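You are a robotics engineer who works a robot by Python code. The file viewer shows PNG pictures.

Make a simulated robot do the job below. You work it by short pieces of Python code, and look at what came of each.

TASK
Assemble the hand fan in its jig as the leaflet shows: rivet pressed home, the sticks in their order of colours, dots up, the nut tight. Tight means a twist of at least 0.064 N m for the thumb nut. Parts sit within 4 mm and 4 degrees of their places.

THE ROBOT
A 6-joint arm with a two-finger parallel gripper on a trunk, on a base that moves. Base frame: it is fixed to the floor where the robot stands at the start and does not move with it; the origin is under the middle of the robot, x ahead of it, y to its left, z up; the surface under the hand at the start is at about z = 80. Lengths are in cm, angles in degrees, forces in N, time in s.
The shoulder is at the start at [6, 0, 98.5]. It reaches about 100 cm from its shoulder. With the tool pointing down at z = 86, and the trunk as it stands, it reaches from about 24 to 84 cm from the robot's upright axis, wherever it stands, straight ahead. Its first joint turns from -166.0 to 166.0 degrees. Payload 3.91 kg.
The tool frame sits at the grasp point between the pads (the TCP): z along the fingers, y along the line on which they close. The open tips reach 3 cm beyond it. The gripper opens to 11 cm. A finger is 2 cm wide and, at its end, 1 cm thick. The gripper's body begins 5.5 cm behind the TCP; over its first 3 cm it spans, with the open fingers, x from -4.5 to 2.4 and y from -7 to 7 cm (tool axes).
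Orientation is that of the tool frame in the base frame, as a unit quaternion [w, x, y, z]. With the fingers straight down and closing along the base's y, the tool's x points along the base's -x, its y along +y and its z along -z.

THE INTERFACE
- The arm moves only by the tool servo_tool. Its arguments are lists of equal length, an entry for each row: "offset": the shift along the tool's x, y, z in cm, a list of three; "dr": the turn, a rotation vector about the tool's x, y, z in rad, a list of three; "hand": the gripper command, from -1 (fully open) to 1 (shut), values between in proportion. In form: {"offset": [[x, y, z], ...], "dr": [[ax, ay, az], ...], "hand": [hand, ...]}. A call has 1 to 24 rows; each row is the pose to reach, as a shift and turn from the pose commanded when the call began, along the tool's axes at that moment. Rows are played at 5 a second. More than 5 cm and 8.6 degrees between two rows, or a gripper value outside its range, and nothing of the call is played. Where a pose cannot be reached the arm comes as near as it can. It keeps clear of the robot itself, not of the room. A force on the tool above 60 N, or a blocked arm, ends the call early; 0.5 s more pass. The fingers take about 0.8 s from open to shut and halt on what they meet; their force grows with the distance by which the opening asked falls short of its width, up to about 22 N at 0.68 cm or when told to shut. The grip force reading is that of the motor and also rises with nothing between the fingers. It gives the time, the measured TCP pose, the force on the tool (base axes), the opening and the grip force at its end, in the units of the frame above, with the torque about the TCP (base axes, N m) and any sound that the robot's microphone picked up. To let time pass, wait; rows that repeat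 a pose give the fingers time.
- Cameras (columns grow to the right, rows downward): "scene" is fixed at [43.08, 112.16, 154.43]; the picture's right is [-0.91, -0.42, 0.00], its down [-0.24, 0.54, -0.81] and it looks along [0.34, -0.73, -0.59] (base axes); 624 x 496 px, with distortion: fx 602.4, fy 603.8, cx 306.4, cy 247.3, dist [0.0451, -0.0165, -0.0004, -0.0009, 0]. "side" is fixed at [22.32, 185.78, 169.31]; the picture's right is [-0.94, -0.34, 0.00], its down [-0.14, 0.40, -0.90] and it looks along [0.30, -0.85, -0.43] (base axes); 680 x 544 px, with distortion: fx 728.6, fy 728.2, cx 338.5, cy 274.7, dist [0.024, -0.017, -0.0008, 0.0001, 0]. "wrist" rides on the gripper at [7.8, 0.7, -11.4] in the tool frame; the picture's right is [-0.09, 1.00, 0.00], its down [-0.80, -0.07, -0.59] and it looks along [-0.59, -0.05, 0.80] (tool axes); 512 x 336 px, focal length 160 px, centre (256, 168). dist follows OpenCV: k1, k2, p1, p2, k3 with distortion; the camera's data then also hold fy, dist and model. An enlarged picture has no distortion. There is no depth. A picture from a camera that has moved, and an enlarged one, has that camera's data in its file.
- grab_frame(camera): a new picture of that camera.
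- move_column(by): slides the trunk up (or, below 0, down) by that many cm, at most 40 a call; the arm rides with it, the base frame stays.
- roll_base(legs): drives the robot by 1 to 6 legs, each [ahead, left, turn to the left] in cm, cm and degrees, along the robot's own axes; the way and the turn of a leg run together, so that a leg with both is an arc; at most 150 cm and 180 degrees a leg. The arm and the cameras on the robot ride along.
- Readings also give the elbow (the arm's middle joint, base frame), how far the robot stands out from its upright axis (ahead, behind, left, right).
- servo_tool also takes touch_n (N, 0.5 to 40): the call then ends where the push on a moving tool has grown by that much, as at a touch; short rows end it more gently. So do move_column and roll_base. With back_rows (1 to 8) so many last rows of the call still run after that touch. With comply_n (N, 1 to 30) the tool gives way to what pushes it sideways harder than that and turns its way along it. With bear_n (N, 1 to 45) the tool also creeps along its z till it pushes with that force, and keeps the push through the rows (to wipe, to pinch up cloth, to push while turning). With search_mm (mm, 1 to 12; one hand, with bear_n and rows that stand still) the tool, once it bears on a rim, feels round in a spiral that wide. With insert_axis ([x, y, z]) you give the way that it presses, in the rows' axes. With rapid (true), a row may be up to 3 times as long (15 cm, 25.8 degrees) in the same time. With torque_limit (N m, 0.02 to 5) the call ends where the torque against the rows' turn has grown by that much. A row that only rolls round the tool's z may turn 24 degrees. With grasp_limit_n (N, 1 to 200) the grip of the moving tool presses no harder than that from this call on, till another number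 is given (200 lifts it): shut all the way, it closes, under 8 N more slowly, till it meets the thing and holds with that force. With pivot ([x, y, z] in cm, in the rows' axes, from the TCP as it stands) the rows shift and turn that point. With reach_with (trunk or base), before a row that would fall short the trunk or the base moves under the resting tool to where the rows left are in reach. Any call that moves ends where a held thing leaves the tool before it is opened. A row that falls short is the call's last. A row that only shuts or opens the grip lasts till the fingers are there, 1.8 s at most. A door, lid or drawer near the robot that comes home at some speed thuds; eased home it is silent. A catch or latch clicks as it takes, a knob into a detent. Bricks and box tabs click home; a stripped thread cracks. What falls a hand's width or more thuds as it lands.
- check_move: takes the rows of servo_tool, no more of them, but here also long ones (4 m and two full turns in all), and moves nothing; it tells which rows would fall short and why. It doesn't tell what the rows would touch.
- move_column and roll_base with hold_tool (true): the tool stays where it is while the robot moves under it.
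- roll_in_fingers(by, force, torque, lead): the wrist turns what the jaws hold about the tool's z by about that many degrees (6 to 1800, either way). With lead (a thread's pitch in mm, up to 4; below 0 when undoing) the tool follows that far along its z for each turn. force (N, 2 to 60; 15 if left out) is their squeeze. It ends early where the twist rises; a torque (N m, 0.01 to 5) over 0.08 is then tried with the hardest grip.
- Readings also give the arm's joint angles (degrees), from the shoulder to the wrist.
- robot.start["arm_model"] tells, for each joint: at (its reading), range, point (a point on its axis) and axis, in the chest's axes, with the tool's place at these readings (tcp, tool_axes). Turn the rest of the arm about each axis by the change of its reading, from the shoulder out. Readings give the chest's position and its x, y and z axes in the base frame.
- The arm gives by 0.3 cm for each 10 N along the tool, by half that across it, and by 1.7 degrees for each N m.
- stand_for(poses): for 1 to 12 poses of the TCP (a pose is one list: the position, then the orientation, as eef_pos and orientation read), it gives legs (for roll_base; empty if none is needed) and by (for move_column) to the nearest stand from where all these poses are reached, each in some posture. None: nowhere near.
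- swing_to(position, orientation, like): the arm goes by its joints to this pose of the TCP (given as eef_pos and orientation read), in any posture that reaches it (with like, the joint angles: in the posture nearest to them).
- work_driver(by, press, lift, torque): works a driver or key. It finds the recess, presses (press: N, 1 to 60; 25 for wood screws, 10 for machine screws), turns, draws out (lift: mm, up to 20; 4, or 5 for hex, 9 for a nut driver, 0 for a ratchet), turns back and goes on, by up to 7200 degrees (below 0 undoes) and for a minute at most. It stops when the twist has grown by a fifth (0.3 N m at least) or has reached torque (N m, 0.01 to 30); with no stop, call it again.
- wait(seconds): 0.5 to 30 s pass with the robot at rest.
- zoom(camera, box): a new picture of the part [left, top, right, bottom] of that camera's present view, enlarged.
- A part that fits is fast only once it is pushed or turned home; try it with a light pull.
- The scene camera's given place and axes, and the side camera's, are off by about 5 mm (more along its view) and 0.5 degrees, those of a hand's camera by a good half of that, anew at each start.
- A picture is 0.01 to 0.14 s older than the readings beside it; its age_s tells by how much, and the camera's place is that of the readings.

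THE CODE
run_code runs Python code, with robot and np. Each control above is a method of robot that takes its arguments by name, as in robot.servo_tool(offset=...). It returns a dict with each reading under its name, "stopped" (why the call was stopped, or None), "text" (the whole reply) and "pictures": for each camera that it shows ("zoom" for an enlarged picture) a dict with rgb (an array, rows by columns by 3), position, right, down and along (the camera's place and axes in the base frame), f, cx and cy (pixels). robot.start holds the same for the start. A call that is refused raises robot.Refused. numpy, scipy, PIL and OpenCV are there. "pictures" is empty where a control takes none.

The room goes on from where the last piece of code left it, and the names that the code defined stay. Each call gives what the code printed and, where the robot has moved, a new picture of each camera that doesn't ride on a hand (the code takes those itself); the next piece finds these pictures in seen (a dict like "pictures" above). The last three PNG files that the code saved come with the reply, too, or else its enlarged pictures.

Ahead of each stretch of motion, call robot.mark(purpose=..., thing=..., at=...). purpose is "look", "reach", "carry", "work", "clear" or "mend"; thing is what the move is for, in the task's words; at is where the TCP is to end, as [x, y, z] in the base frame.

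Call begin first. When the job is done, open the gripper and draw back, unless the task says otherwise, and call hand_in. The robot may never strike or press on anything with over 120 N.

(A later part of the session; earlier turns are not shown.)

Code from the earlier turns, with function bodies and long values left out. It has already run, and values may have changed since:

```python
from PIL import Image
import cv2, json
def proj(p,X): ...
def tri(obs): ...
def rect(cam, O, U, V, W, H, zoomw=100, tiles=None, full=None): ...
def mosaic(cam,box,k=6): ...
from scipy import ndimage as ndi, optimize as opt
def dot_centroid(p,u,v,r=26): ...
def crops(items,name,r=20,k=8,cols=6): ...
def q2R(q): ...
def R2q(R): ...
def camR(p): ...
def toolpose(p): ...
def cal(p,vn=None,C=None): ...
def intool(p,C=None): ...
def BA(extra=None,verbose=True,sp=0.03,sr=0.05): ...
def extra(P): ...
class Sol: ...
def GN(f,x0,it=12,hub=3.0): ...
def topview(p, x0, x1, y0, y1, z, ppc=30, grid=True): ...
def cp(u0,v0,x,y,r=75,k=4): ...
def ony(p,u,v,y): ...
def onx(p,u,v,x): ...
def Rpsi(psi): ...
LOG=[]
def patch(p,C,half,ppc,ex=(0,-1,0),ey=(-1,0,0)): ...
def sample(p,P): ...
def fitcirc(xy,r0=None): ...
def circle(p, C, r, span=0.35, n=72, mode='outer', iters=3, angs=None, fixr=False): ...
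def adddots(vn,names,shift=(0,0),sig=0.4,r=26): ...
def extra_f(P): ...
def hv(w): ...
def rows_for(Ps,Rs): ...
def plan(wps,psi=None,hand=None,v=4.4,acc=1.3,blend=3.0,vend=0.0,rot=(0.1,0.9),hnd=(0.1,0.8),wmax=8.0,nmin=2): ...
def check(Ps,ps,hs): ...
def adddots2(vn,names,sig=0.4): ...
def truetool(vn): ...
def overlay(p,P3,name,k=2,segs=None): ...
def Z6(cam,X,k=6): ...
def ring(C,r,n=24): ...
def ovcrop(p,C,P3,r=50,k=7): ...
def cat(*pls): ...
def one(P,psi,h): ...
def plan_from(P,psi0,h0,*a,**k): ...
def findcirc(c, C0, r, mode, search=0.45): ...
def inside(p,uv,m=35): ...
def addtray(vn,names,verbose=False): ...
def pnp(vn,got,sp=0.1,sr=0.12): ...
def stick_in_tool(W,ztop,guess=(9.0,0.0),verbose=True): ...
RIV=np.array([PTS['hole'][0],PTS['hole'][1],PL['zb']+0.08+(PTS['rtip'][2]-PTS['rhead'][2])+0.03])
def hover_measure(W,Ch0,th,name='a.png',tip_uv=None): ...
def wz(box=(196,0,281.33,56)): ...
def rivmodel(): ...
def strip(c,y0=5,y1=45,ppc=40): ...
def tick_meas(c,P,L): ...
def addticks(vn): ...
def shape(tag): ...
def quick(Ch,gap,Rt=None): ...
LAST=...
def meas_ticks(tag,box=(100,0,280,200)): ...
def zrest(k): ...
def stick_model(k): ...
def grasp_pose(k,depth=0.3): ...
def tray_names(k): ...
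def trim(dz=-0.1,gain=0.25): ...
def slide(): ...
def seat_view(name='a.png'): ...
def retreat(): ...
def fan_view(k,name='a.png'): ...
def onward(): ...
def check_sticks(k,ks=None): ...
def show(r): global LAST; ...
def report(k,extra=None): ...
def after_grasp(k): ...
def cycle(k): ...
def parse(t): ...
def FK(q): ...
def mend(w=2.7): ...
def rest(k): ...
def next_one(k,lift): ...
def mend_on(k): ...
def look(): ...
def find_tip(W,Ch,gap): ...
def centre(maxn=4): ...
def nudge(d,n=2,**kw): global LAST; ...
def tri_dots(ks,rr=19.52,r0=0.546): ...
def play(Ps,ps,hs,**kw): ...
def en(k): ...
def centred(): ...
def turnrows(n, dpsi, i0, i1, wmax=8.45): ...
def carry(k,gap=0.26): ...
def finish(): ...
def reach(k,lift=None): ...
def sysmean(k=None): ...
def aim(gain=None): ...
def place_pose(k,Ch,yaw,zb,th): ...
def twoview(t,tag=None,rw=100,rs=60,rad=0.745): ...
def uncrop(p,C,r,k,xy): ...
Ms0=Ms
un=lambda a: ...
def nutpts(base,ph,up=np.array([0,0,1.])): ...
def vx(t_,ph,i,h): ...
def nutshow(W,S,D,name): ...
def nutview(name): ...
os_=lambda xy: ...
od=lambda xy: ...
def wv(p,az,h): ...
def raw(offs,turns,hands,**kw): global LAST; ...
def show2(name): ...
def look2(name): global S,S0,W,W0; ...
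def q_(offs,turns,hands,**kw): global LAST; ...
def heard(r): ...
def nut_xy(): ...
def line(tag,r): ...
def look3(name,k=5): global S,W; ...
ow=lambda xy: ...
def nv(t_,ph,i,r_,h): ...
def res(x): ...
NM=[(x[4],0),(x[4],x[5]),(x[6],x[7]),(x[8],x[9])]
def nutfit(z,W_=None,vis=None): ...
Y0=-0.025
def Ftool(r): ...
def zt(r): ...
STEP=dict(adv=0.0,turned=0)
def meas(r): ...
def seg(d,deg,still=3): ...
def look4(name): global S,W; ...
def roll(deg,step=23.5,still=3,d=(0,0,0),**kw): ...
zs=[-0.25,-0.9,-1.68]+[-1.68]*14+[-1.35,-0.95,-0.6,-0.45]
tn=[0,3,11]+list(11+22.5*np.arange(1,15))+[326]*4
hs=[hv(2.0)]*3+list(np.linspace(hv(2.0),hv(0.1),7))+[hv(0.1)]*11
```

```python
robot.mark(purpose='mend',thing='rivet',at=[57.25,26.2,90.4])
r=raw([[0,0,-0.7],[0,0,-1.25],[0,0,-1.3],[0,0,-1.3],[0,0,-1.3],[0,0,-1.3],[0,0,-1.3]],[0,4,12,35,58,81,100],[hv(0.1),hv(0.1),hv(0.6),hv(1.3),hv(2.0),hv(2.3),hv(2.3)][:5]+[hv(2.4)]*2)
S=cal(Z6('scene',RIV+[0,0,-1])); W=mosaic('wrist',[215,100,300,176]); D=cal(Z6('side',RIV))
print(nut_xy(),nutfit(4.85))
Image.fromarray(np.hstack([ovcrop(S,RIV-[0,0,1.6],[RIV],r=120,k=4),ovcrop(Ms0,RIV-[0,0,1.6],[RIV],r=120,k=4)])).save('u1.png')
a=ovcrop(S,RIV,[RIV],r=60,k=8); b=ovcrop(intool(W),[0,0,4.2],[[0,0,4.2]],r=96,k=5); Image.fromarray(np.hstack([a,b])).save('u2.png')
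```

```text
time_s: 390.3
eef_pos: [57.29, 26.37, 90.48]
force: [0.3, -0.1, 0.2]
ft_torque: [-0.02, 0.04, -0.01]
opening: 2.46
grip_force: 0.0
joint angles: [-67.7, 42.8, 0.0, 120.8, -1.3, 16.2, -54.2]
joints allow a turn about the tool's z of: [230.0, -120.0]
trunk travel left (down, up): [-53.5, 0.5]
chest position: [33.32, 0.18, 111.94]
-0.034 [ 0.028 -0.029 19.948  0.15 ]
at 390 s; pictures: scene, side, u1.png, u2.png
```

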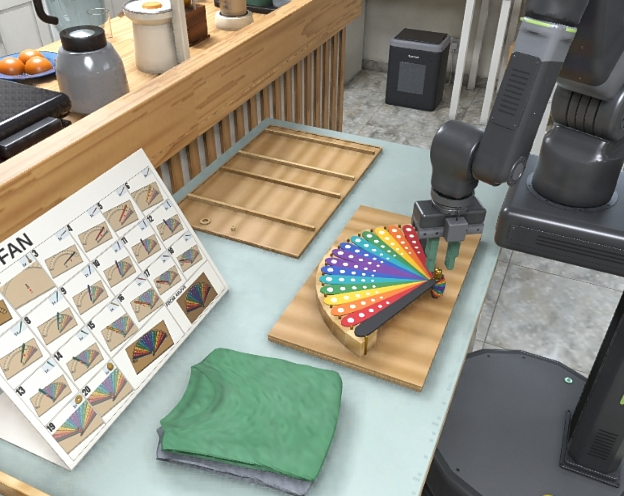

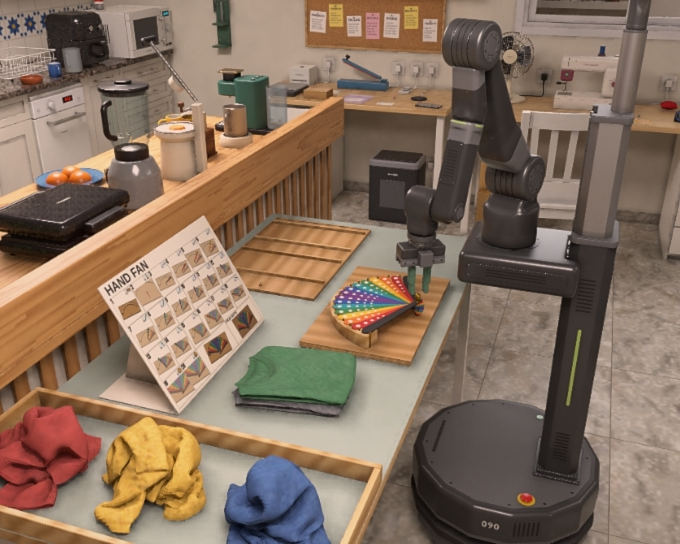

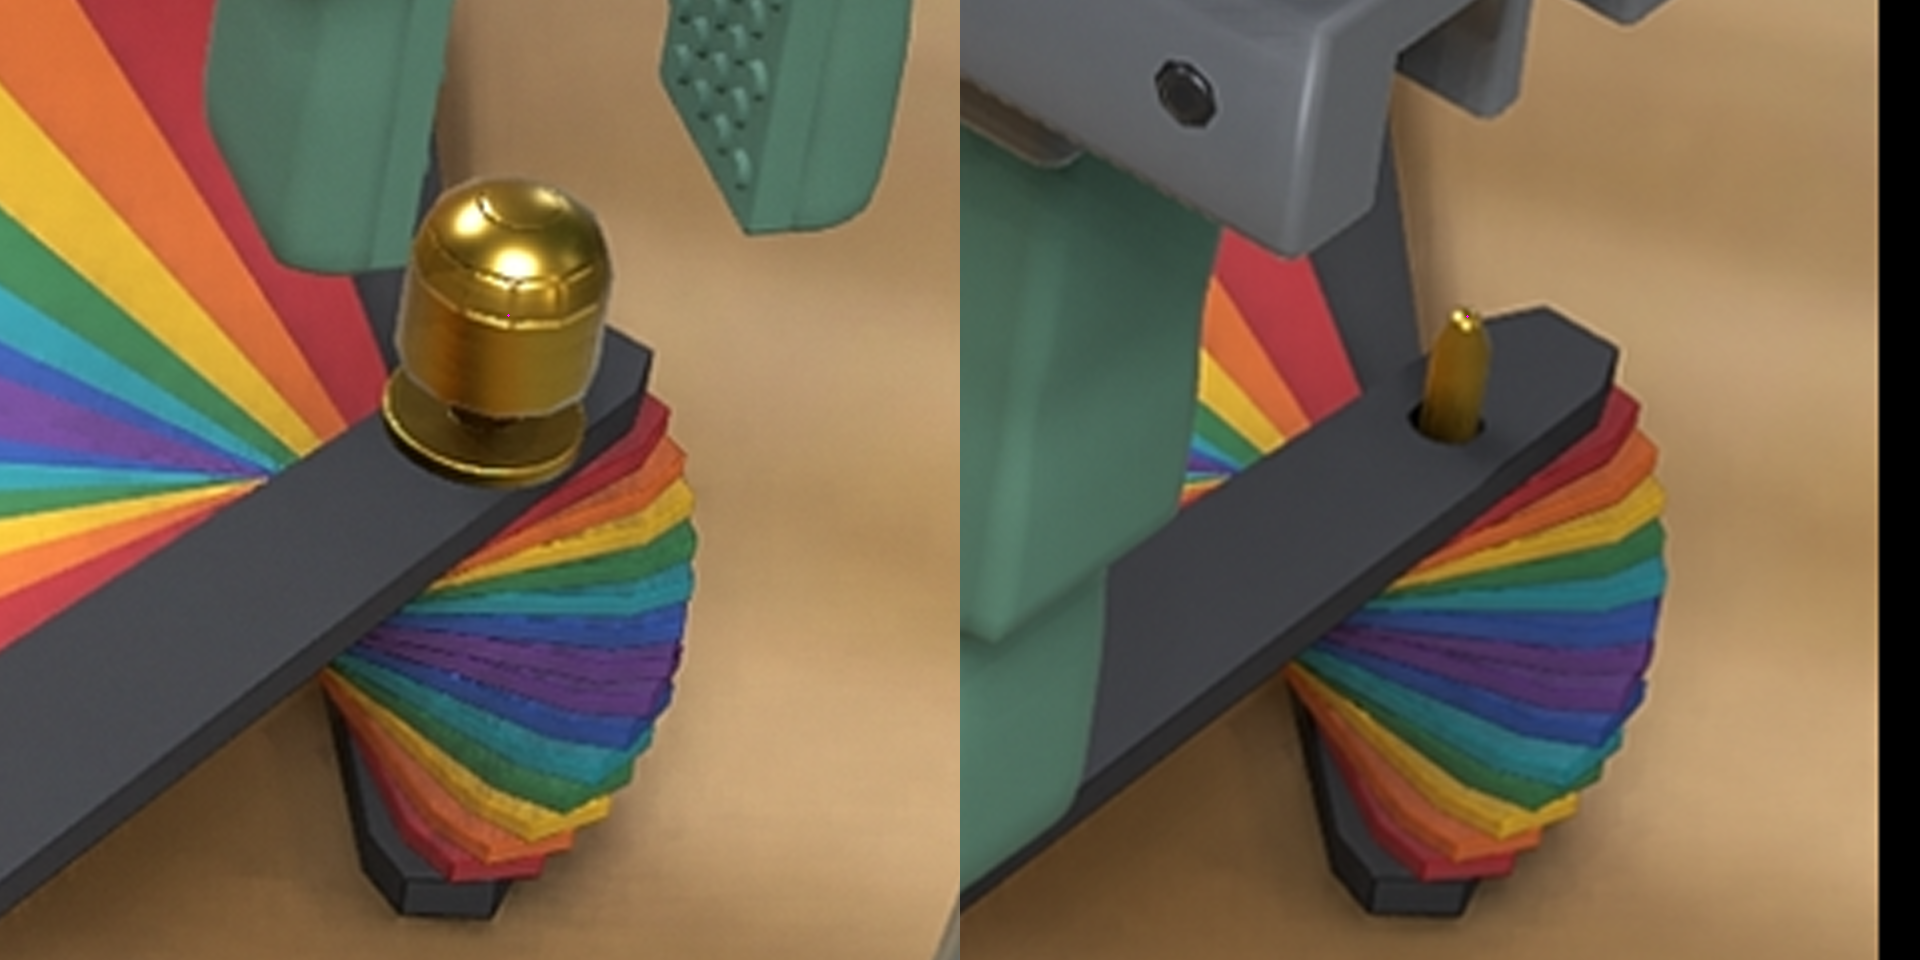

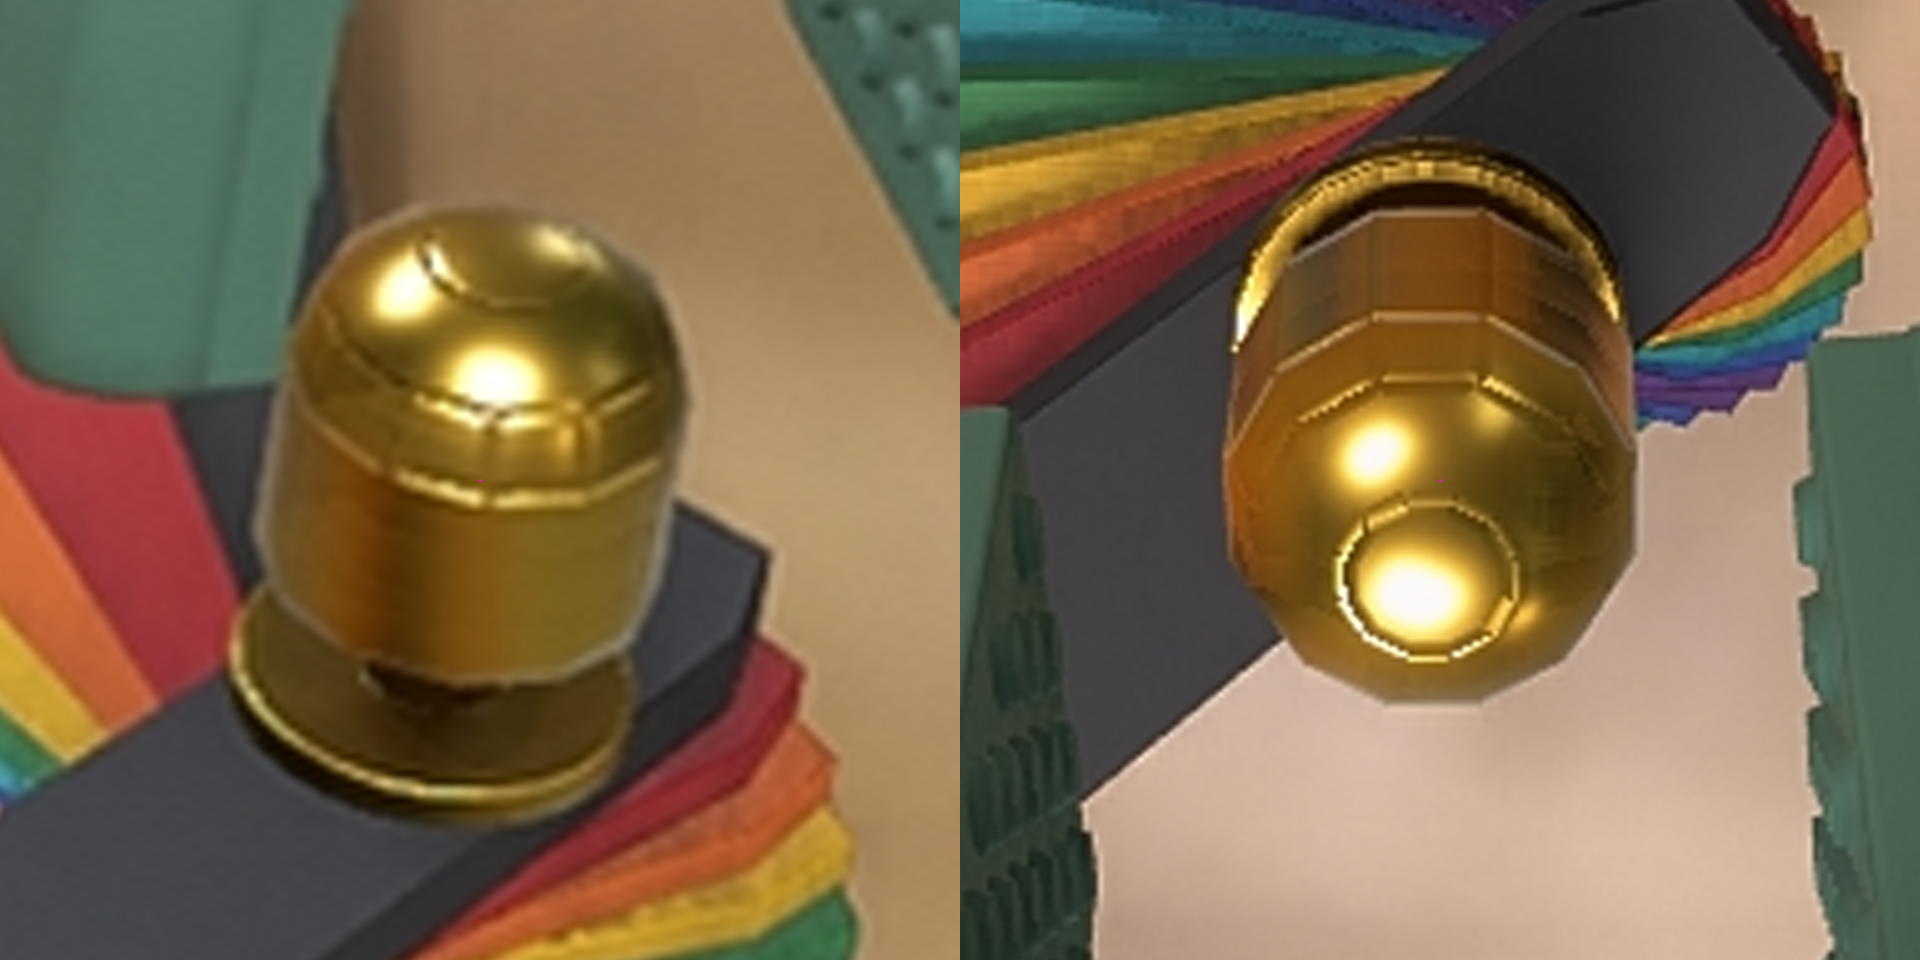

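```python
tn=[-10,-33,-56,-79,-102,-114]
r=q_([[0,0,0]]*6,tn,[hv(2.4)]*6); f=nutfit(4.85); print(f,r['joint angles'],FK(r['joint angles'])[0],r['chest position'])
d=np.array([0.7*f[0],0.8*(f[1]-Y0)]); print(d)
zs=[0,0,0.25,0.55,0.9,1.2,1.35]
r=raw([[d[0],d[1],z_] for z_ in zs]+[[d[0],d[1],1.35]]*2,[0]*9,[hv(1.2)]+[hv(0.1)]*8); print(nut_xy())
look4('v1')
```

```text
[-0.074  0.009 15.729  0.141] [-67.5, 43.0, 0.0, 120.7, -0.7, 16.2, -169.4] [ 23.919  26.107 -21.514] [33.33, 0.19, 111.94]
[-0.052  0.027]
time_s: 394.0
eef_pos: [57.22, 26.44, 90.13]
force: [-1.1, 0.8, 33.8]
mean force: [-1.01, 0.39, 32.84]
ft_torque: [0.06, 0.06, -0.03]
opening: 0.0
grip_force: 15.9
joint angles: [-67.5, 43.6, 0.0, 120.6, -0.2, 15.5, -169.6]
joints allow a turn about the tool's z of: [340.0, 0.0]
trunk travel left (down, up): [-53.5, 0.5]
chest position: [33.19, 0.13, 112.05]
0.074
at 394 s; pictures: scene, side, v1.png
```

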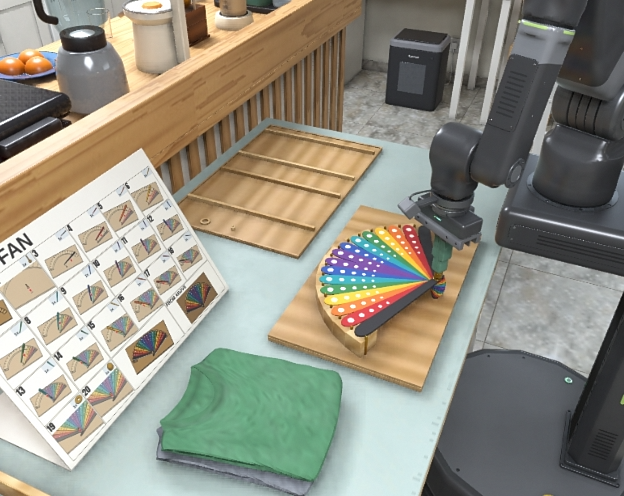

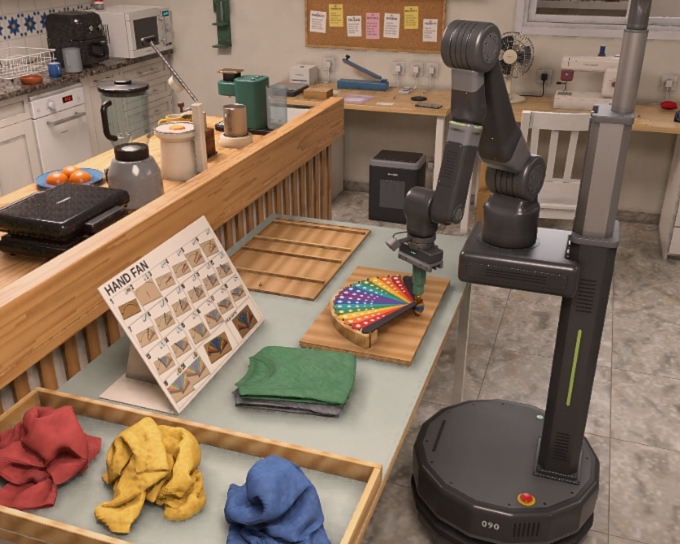

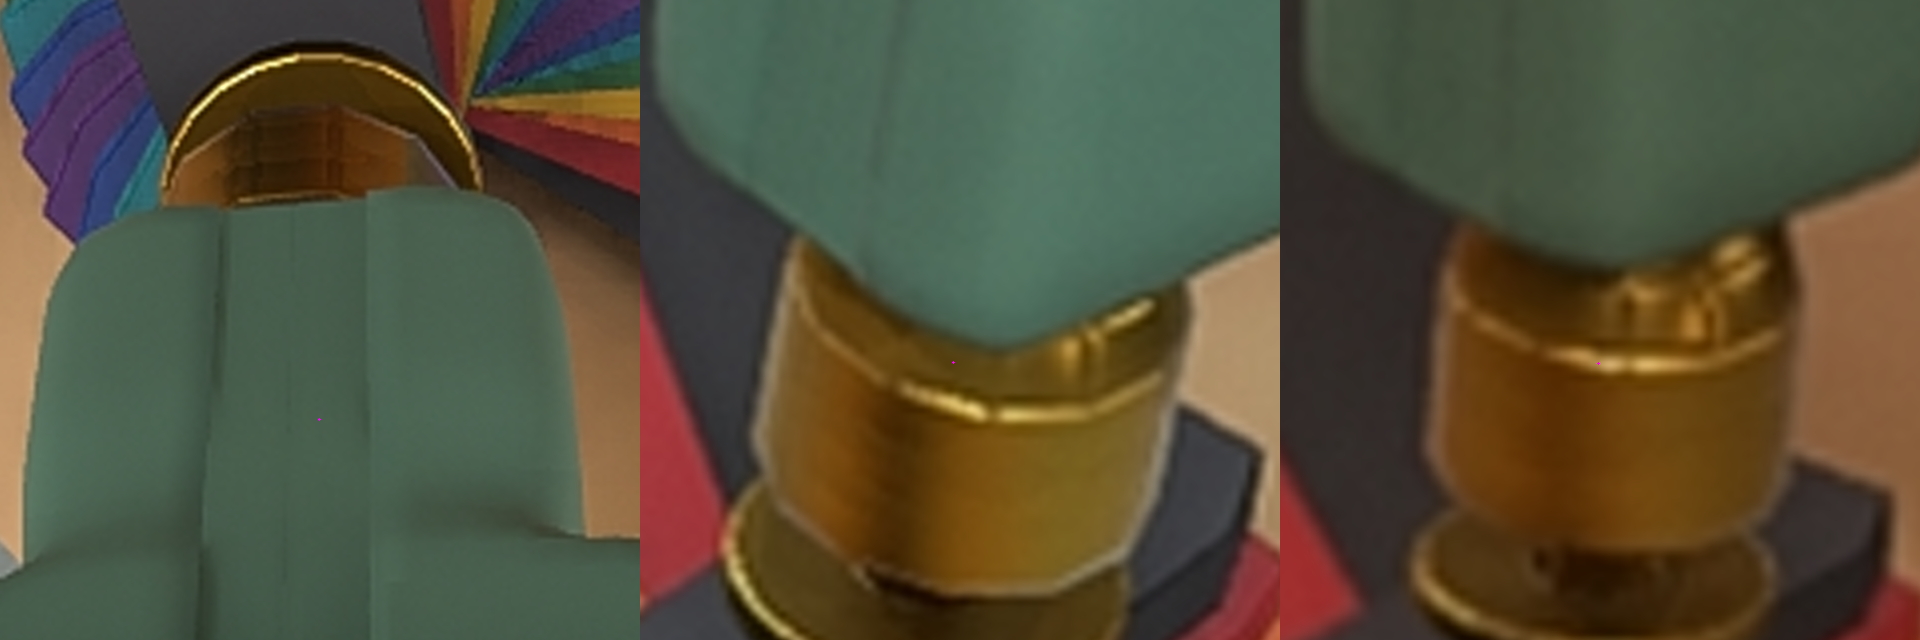

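```python
def nut_pos():
    # world offset of the nut from its latched place, from the scene camera (y assumes the nut's height is known)
    S=cal(Z6('scene',RIV+[0,0,-1])); im=ovcrop(S,RIV,[RIV+[0,0,9]],r=45,k=8).astype(np.float32); xs=[]
    for y in range(400,450,6):
        row=ndi.gaussian_filter1d(im[y-3:y+4].mean(0),3,axis=0); g=np.linalg.norm(np.gradient(row,axis=0),axis=1)
        xs.append((100+np.argmax(g[100:200])+500+np.argmax(g[500:600]))/2+0.14*(y-425))
    xc=np.median(xs); c=int(xc); ys=[]
    for x in range(c-40,c+61,10):
        col=ndi.gaussian_filter1d(im[:,x-4:x+5].mean((1,2)),2.5); rg=col-ndi.gaussian_filter1d(col,14)
        lo=int(365+211*STEP['adv']); y=lo+np.argmax(rg[lo:lo+85]); ys.append(y+(x-c-20)**2/700)
    u=(xc-350)/268+0.015; v=(np.median(ys)-392-211*STEP['adv'])/165
    return np.array([-0.987*u-0.16*v,-0.16*u+0.987*v])
def shift(dw,dz=0,still=2,**kw):
    d=q2R(LAST['orientation']).T@np.array([dw[0],dw[1],0]); d[2]=dz; return roll(0,still=still,d=d,**kw)
H7=hv(0.1); p=nut_pos(); print(p)
for i in range(4):
    r=shift(-0.9*p); p=nut_pos(); print('   nut',p)
    if heard(r): break
look4('v2')
```

```text
[-0.104  0.082]
t 394.8 d [-0.011  0.119  0.   ] turn 0 j6 -169.7 F [-0.85  0.75 32.53] tool [  0.32  -1.12 -32.53] T [0.05, 0.1, -0.01] open 0.0 [ 23.9   26.19 -21.85] [] 
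   nut [-0.095  0.084]
t 395.5 d [-0.017  0.113  0.   ] turn 0 j6 -170.1 F [-1.01  0.74 34.75] tool [  0.23  -1.24 -34.75] T [0.09, 0.1, -0.02] open 0.0 [ 24.03  26.14 -21.84] [] 
   nut [ 0.018 -0.008]
t 396.2 d [-0.002 -0.018  0.   ] turn 0 j6 -170.1 F [-1.16  0.09 34.52] tool [ -0.4   -1.02 -34.52] T [0.06, 0.09, 0.02] open 0.0 [ 24.03  26.14 -21.84] [] 
   nut [ 0.018 -0.008]
t 396.9 d [-0.003 -0.018  0.   ] turn 0 j6 -170.1 F [-1.38  0.73 34.29] tool [  0.02  -1.55 -34.29] T [0.07, 0.13, 0.03] open 0.0 [ 24.03  26.14 -21.84] [] 
   nut [ 0.018 -0.008]
at 397 s; pictures: scene, side, v2.png
```

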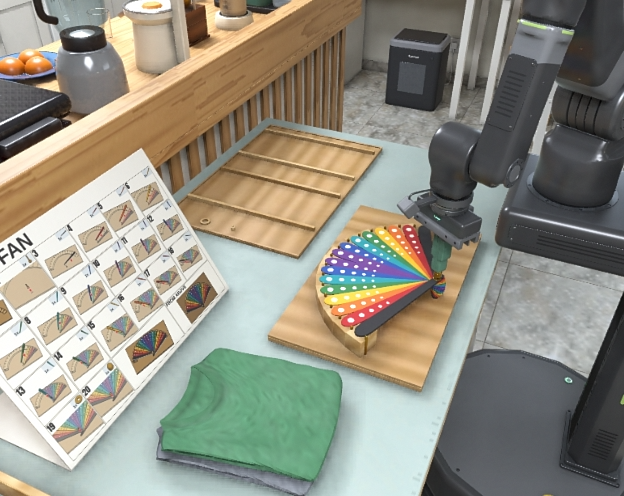

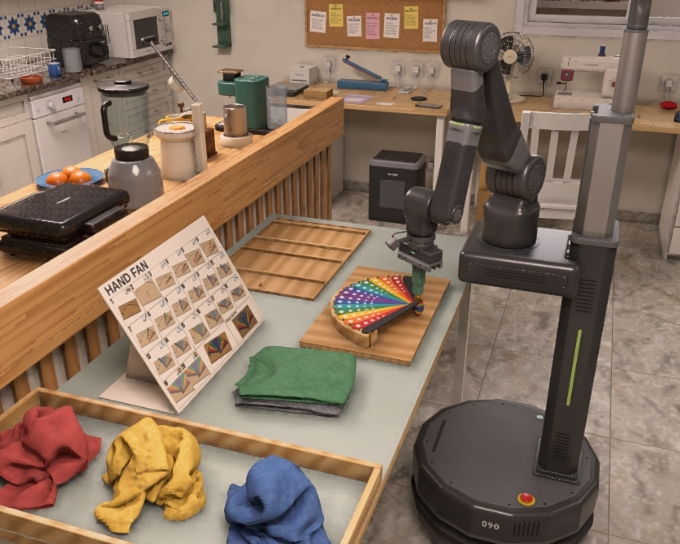

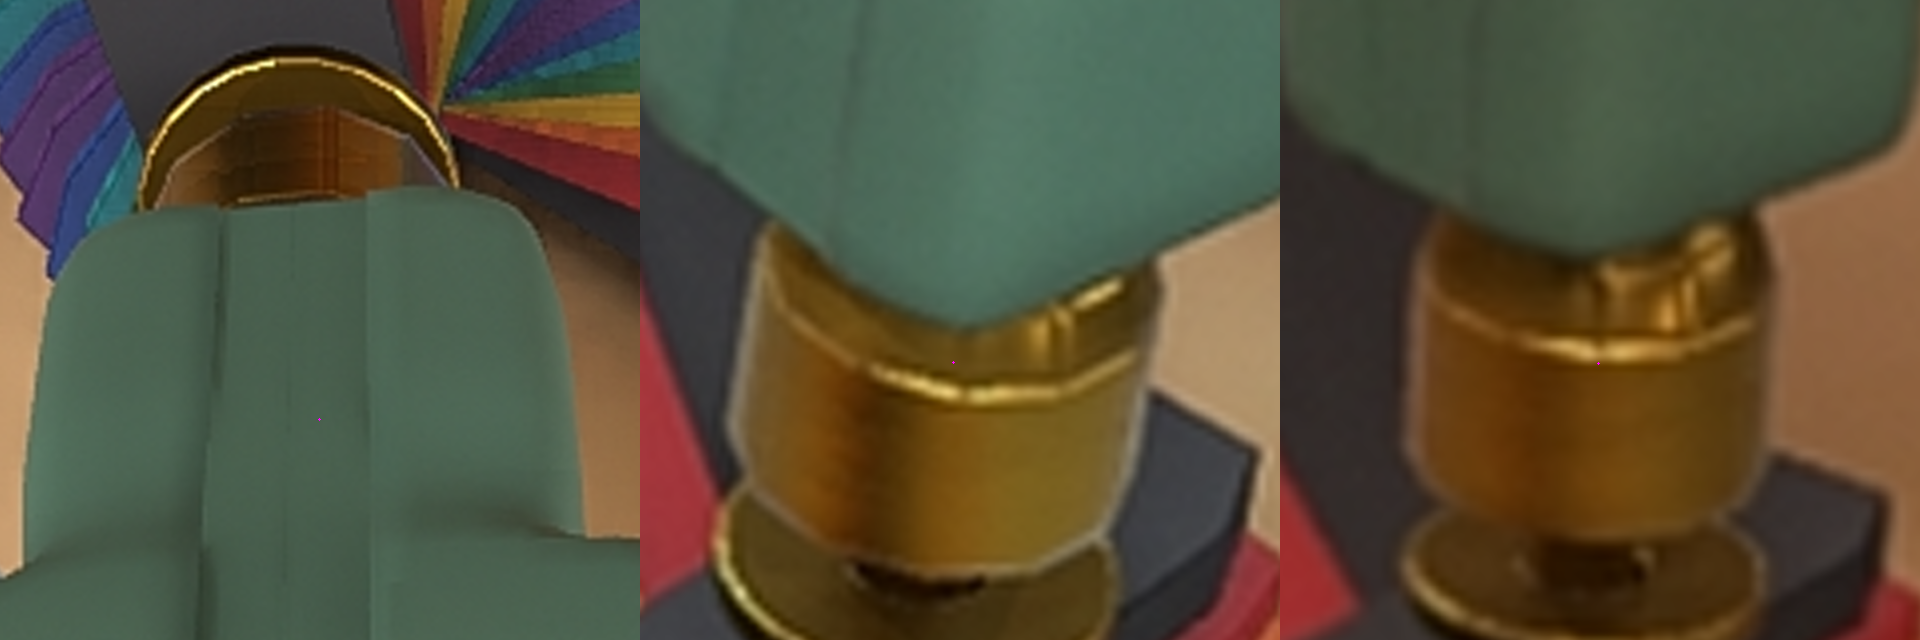

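```python
def step_cw(deg,p,thr=0.05,gain=0.7):
    d=np.zeros(3)
    if np.linalg.norm(p)>thr: d=q2R(LAST['orientation']).T@np.array([-gain*p[0],-gain*p[1],0]); d[2]=0
    r=roll(deg,still=2,d=d); p=nut_pos(); print('   nut',p.round(3)); return r,p
p=np.array([0.06,-0.045])
for i in range(7):
    r,p=step_cw(46,p)
    if heard(r): break
look4('v3')
```

```text
t 398.3 d [ 0.004 -0.052  0.   ] turn 46 j6 -123.6 F [-0.66  0.79 31.23] tool [ -0.22  -1.13 -31.23] T [0.11, 0.01, -0.02] open 0.0 [ 23.96  26.15 -21.86] [] 
   nut [0.009 0.07 ]
t 399.4 d [-0.016  0.047  0.   ] turn 46 j6 -78.2 F [-0.31  0.96 30.5 ] tool [ -0.83  -1.12 -30.48] T [0.07, -0.05, -0.02] open 0.0 [ 24.1   26.11 -21.86] [] 
   nut [ 0.128 -0.028]
t 400.5 d [-0.085  0.035  0.   ] turn 46 j6 -31.6 F [ 0.94  0.12 30.59] tool [ -0.25  -1.19 -30.58] T [0.01, -0.14, 0.02] open 0.0 [ 23.98  26.16 -21.85] [] 
   nut [ 0.072 -0.042]
t 401.6 d [-0.037  0.045  0.   ] turn 46 j6 16.7 F [ 0.84 -0.43 30.66] tool [ -0.26  -1.26 -30.65] T [-0.07, -0.09, -0.03] open 0.0 [ 23.9   26.12 -21.87] [] 
   nut [ 0.015 -0.053]
t 402.7 d [-0.024  0.03   0.   ] turn 46 j6 60.5 F [ 0.38 -0.28 27.97] tool [ -0.51  -0.28 -27.97] T [-0.09, -0.01, 0.0] open 0.0 [ 23.91  26.15 -21.85] [] 
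   nut [ 0.053 -0.133]
t 403.8 d [0.025 0.097 0.   ] turn 46 j6 107.1 F [ 0.12 -0.92 28.12] tool [ -0.74  -0.5  -28.12] T [-0.08, 0.06, 0.03] open 0.0 [ 23.83  26.14 -21.9 ] [] 
   nut [-0.152  0.044]
t 405.1 d [-0.102  0.043  0.   ] turn 46 j6 152.8 F [-1.24  0.05 29.61] tool [  0.2   -1.1  -29.61] T [0.02, 0.12, -0.01] open 0.0 [ 23.92  26.17 -21.89] [] 
   nut [-0.108  0.088]
at 405 s; pictures: scene, side, v3.png
```

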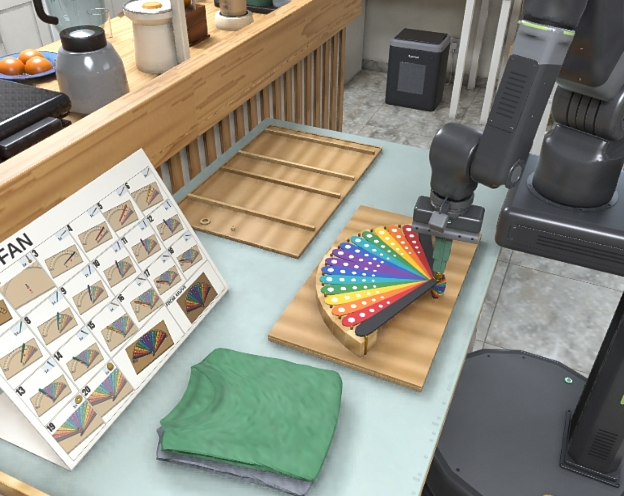

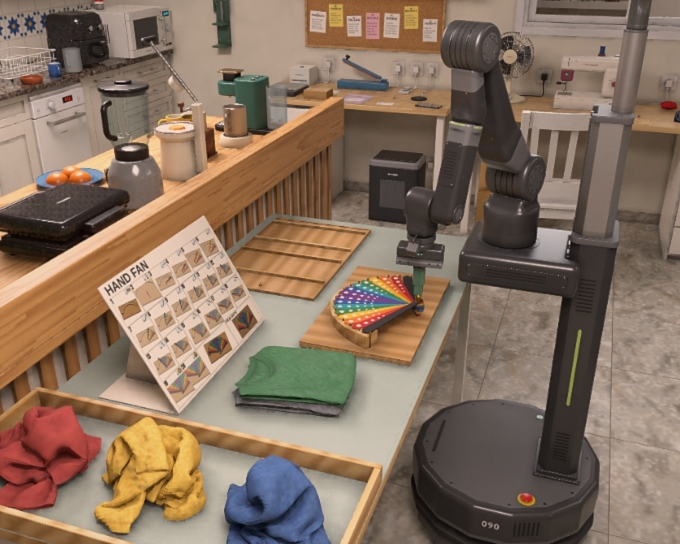

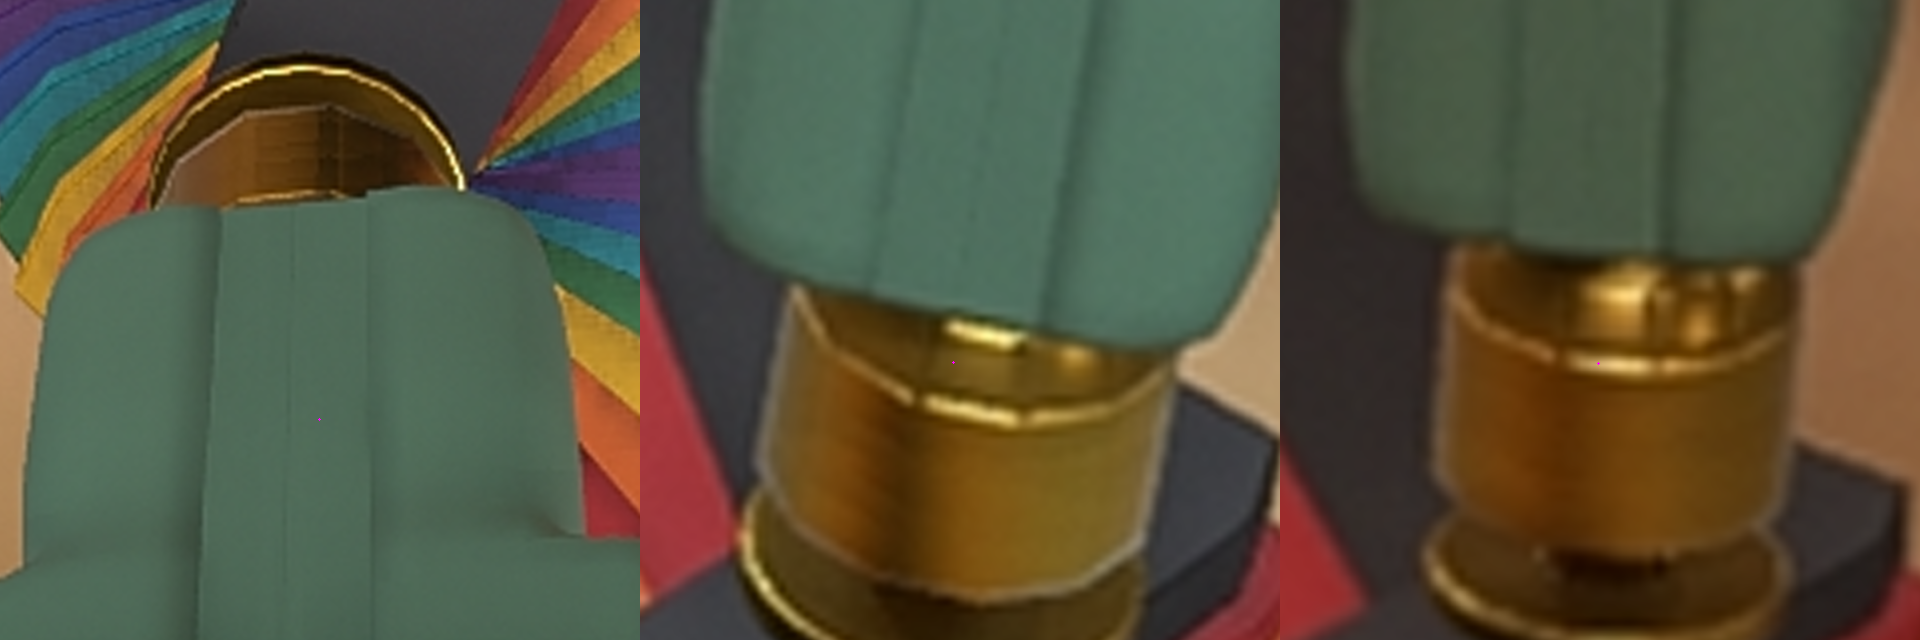

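```python
def ecc(W_=None,z=4.40,vis=None):
    W_=W_ or mosaic('wrist',[215,105,300,161]); w=intool(W_)
    im=cv2.GaussianBlur(np.log(15+W_['rgb'].astype(np.float32)),(0,0),0.7); gx=cv2.Sobel(im,-1,1,0)/8; gy=cv2.Sobel(im,-1,0,1)/8
    G=cv2.GaussianBlur(np.minimum(np.sqrt((gx**2+gy**2).sum(2)),0.16),(0,0),0.8)
    a=np.linspace(-58,58,50)
    def pts(x):
        rr=NM[0][0]*np.cos(np.radians(15))/np.cos(np.radians((a-x[2])%30-15)); P=np.stack([x[0]+rr*np.cos(np.radians(a)),x[1]+rr*np.sin(np.radians(a)),np.full(len(a),z)],-1)
        return proj(w,P)
    def sc(x): q=pts(x); return -ndi.map_coordinates(G,[q[:,1],q[:,0]],order=1).mean()
    from scipy.optimize import minimize
    best=sorted(((sc((u,v,p)),u,v,p) for u in np.arange(-0.1,0.101,0.02) for v in np.arange(-0.15,0.12,0.02) for p in (0,5,10,15,20,25)))[:4]
    o=min((minimize(sc,b[1:],method='Nelder-Mead',options=dict(initial_simplex=np.array(b[1:])+np.r_[[[0,0,0]],np.diag([0.01,0.01,3])],xatol=0.001,fatol=1e-6)) for b in best),key=lambda o:o.fun)
    if vis is not None:
        u,v=proj(w,[0,0,5]); M=np.array([[5,0,-(u-60)*5],[0,5,-(v-55)*5]],float); t=cv2.warpAffine(np.ascontiguousarray(W_['rgb']),M,(600,350),flags=cv2.INTER_CUBIC)
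        for q in pts(o.x): cv2.circle(t,(int(round((q[0]-u+60)*5)),int(round((q[1]-v+55)*5))),1,(255,0,255),-1)
        vis.append(t)
    return np.array([o.x[0],o.x[1]-Y0,o.x[2]%30,-o.fun])
vis=[]; print(ecc(W,vis=vis)); Image.fromarray(vis[0]).save('e1.png'); print(nut_pos())
```

```text
[ 0.06  -0.052 14.667  0.15 ]
[-0.108  0.088]
at 405 s; pictures: e1.png
```

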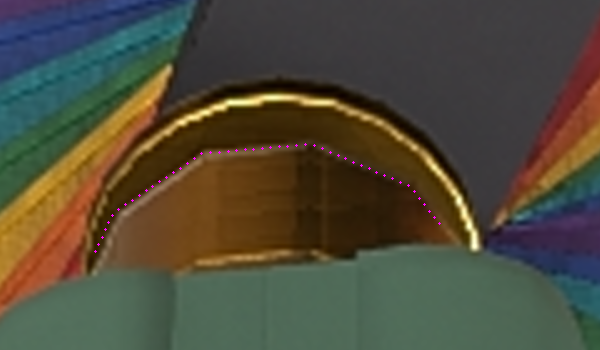

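```python
import inspect
look4('cur')
print(nut_pos())
for i,t in enumerate(LOG[-45:]):
    d={l.split(':')[0]:l.split(':',1)[1] for l in t.split('\n') if ':' in l}
    print(i,d.get('time_s'),d.get('eef_pos'),d.get('mean force',d.get('force')),d.get('ft_torque'),d.get('opening'),d.get('joint angles','')[-9:],d.get('heard',''))
Image.fromarray(robot.grab_frame(camera='scene')['pictures']['scene']['rgb']).save('sc.png')
```

```text
[-0.108  0.088]
0  339.0  [57.33, 26.32, 90.12]  [-0.4, -0.9, 4.6]  [0.01, 0.02, 0.0]  0.0 7, 161.9] 
1  340.5  [57.23, 26.42, 90.18]  [-0.1, -0.5, 5.0]  [-0.01, 0.01, 0.0]  0.0 9, 155.3] 
2  341.7  [57.19, 26.38, 90.18]  [0.0, -0.1, 6.7]  [0.0, 0.03, 0.02]  0.0 7, 136.4] 
3  343.2  [57.23, 26.37, 90.18]  [0.6, -0.2, 7.0]  [-0.03, 0.03, 0.01]  0.0 7, 115.2] 
4  345.9  [57.3, 26.38, 87.85]  [-1.9, -0.8, 37.4]  [0.16, 0.0, -0.07]  1.92 .2, 90.7] 
5  346.7  [57.25, 26.4, 87.83]  [1.4, -3.4, 53.8]  [0.15, -0.11, -0.06]  1.93 .9, 91.7] 
6  352.1  [57.19, 26.25, 90.18]  [-2.1, -2.0, 31.4]  [-0.03, 0.08, -0.01]  0.0 , -166.4]  snap
7  354.2  [57.35, 26.21, 88.5]  [-0.3, 0.0, -1.1]  [0.0, 0.02, -0.02]  2.3 , -166.3] 
8  354.7  [57.42, 26.56, 88.49]  [0.3, 0.0, -0.1]  [0.0, 0.01, 0.01]  2.3 , -166.3] 
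9  357.1  [57.45, 26.54, 88.46]  [-0.23, 0.04, 0.43]  [-0.01, 0.01, 0.02]  1.46 , -166.2] 
10  358.4  [57.44, 26.39, 88.59]  [0.26, -0.46, 0.1]  [-0.02, -0.04, -0.01]  1.47 , -120.5]  pop
11  361.8  [57.25, 26.44, 89.96]  [0.4, -0.4, 39.7]  [0.03, 0.01, 0.01]  0.82 4, -48.9] 
12  362.7  [57.4, 26.36, 90.02]  [-0.49, -0.11, 37.83]  [-0.02, 0.03, -0.01]  1.04 0, -71.1] 
13  363.8  [57.43, 26.34, 89.98]  [-0.76, -0.05, 36.67]  [-0.02, 0.0, 0.02]  1.14 2, -92.8] 
14  365.0  [57.25, 26.39, 89.52]  [-0.16, -0.59, 28.37]  [-0.07, -0.02, -0.02]  1.36 , -113.2] 
15  365.9  [57.25, 26.38, 89.52]  [0.17, -0.77, 28.09]  [-0.05, -0.05, 0.0]  1.35 , -136.8] 
16  366.9  [57.25, 26.38, 89.51]  [0.19, -0.5, 27.55]  [-0.05, -0.04, -0.04]  1.35 , -158.6] 
17  370.6  [57.24, 26.5, 89.13]  [-0.5, 0.4, 13.8]  [-0.04, 0.0, 0.04]  1.4 4.0, 5.8] 
18  371.6  [57.2, 26.45, 89.14]  [-0.11, -0.16, 13.05]  [0.01, -0.03, -0.03]  1.35 8, -25.7] 
19  372.7  [57.16, 26.47, 89.11]  [-0.26, -0.22, 13.12]  [0.02, 0.02, -0.01]  1.35 7, -59.8] 
20  373.8  [57.15, 26.44, 89.11]  [-0.63, -0.35, 10.01]  [-0.06, 0.06, -0.06]  1.35 7, -92.9] 
21  375.1  [57.18, 26.43, 89.1]  [-0.65, -0.51, 10.11]  [-0.01, -0.07, 0.01]  1.35 , -126.3] 
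22  376.2  [57.18, 26.42, 89.1]  [0.55, -0.24, 10.05]  [0.02, -0.07, 0.01]  1.35 , -158.9] 
23  380.6  [57.23, 26.41, 90.17]  [0.4, -0.1, 30.4]  [-0.03, 0.09, -0.03]  0.02 6, 167.3] 
24  381.7  [57.21, 26.37, 90.17]  [-0.4, -0.69, 29.14]  [-0.07, 0.06, -0.02]  0.02 9, 120.8] 
25  382.8  [57.23, 26.36, 90.17]  [-0.14, -0.2, 28.43]  [-0.11, 0.02, 0.03]  0.02 .2, 75.7] 
26  383.9  [57.26, 26.43, 90.13]  [0.34, -0.6, 30.94]  [-0.04, -0.02, -0.03]  0.02 .0, 30.1] 
27  385.0  [57.24, 26.47, 90.12]  [0.52, -0.29, 30.92]  [-0.05, -0.09, 0.0]  0.02 4, -16.7] 
28  386.2  [57.33, 26.5, 90.12]  [0.24, 0.43, 27.29]  [0.05, -0.08, 0.01]  0.02 0, -61.7] 
29  387.3  [57.29, 26.46, 90.13]  [-0.31, 0.19, 27.31]  [0.05, 0.0, -0.03]  0.02 , -108.1] 
30  388.4  [57.32, 26.48, 90.12]  [-0.93, 0.09, 27.82]  [-0.02, -0.02, 0.0]  0.02 , -155.4] 
31  390.3  [57.29, 26.37, 90.48]  [0.3, -0.1, 0.2]  [-0.02, 0.04, -0.01]  2.46 2, -54.2] 
32  391.9  [57.28, 26.37, 90.44]  [-0.3, 0.8, -0.2]  [0.0, -0.01, 0.0]  2.46 , -169.4] 
33  394.0  [57.22, 26.44, 90.13]  [-1.01, 0.39, 32.84]  [0.06, 0.06, -0.03]  0.0 , -169.6] 
34  394.8  [57.23, 26.44, 90.13]  [-0.85, 0.75, 32.53]  [0.05, 0.1, -0.01]  0.0 , -169.7] 
35  395.5  [57.25, 26.32, 90.16]  [-1.01, 0.74, 34.75]  [0.09, 0.1, -0.02]  0.0 , -170.1] 
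36  396.2  [57.25, 26.32, 90.16]  [-1.16, 0.09, 34.52]  [0.06, 0.09, 0.02]  0.0 , -170.1] 
37  396.9  [57.25, 26.32, 90.16]  [-1.38, 0.73, 34.29]  [0.07, 0.13, 0.03]  0.0 , -170.1] 
38  398.3  [57.36, 26.3, 90.1]  [-0.66, 0.79, 31.23]  [0.11, 0.01, -0.02]  0.0 , -123.6] 
39  399.4  [57.33, 26.29, 90.05]  [-0.31, 0.96, 30.5]  [0.07, -0.05, -0.02]  0.0 8, -78.2] 
40  400.5  [57.28, 26.17, 90.11]  [0.94, 0.12, 30.59]  [0.01, -0.14, 0.02]  0.0 0, -31.6] 
41  401.6  [57.18, 26.36, 90.19]  [0.84, -0.43, 30.66]  [-0.07, -0.09, -0.03]  0.0 .2, 16.7] 
42  402.7  [57.22, 26.2, 90.08]  [0.38, -0.28, 27.97]  [-0.09, -0.01, 0.0]  0.0 .4, 60.5] 
43  403.8  [56.99, 26.28, 90.12]  [0.12, -0.92, 28.12]  [-0.08, 0.06, 0.03]  0.0 3, 107.1] 
44  405.1  [57.23, 26.23, 90.18]  [-1.24, 0.05, 29.61]  [0.02, 0.12, -0.01]  0.0 5, 152.8]
at 405 s; pictures: cur.png, sc.png
```

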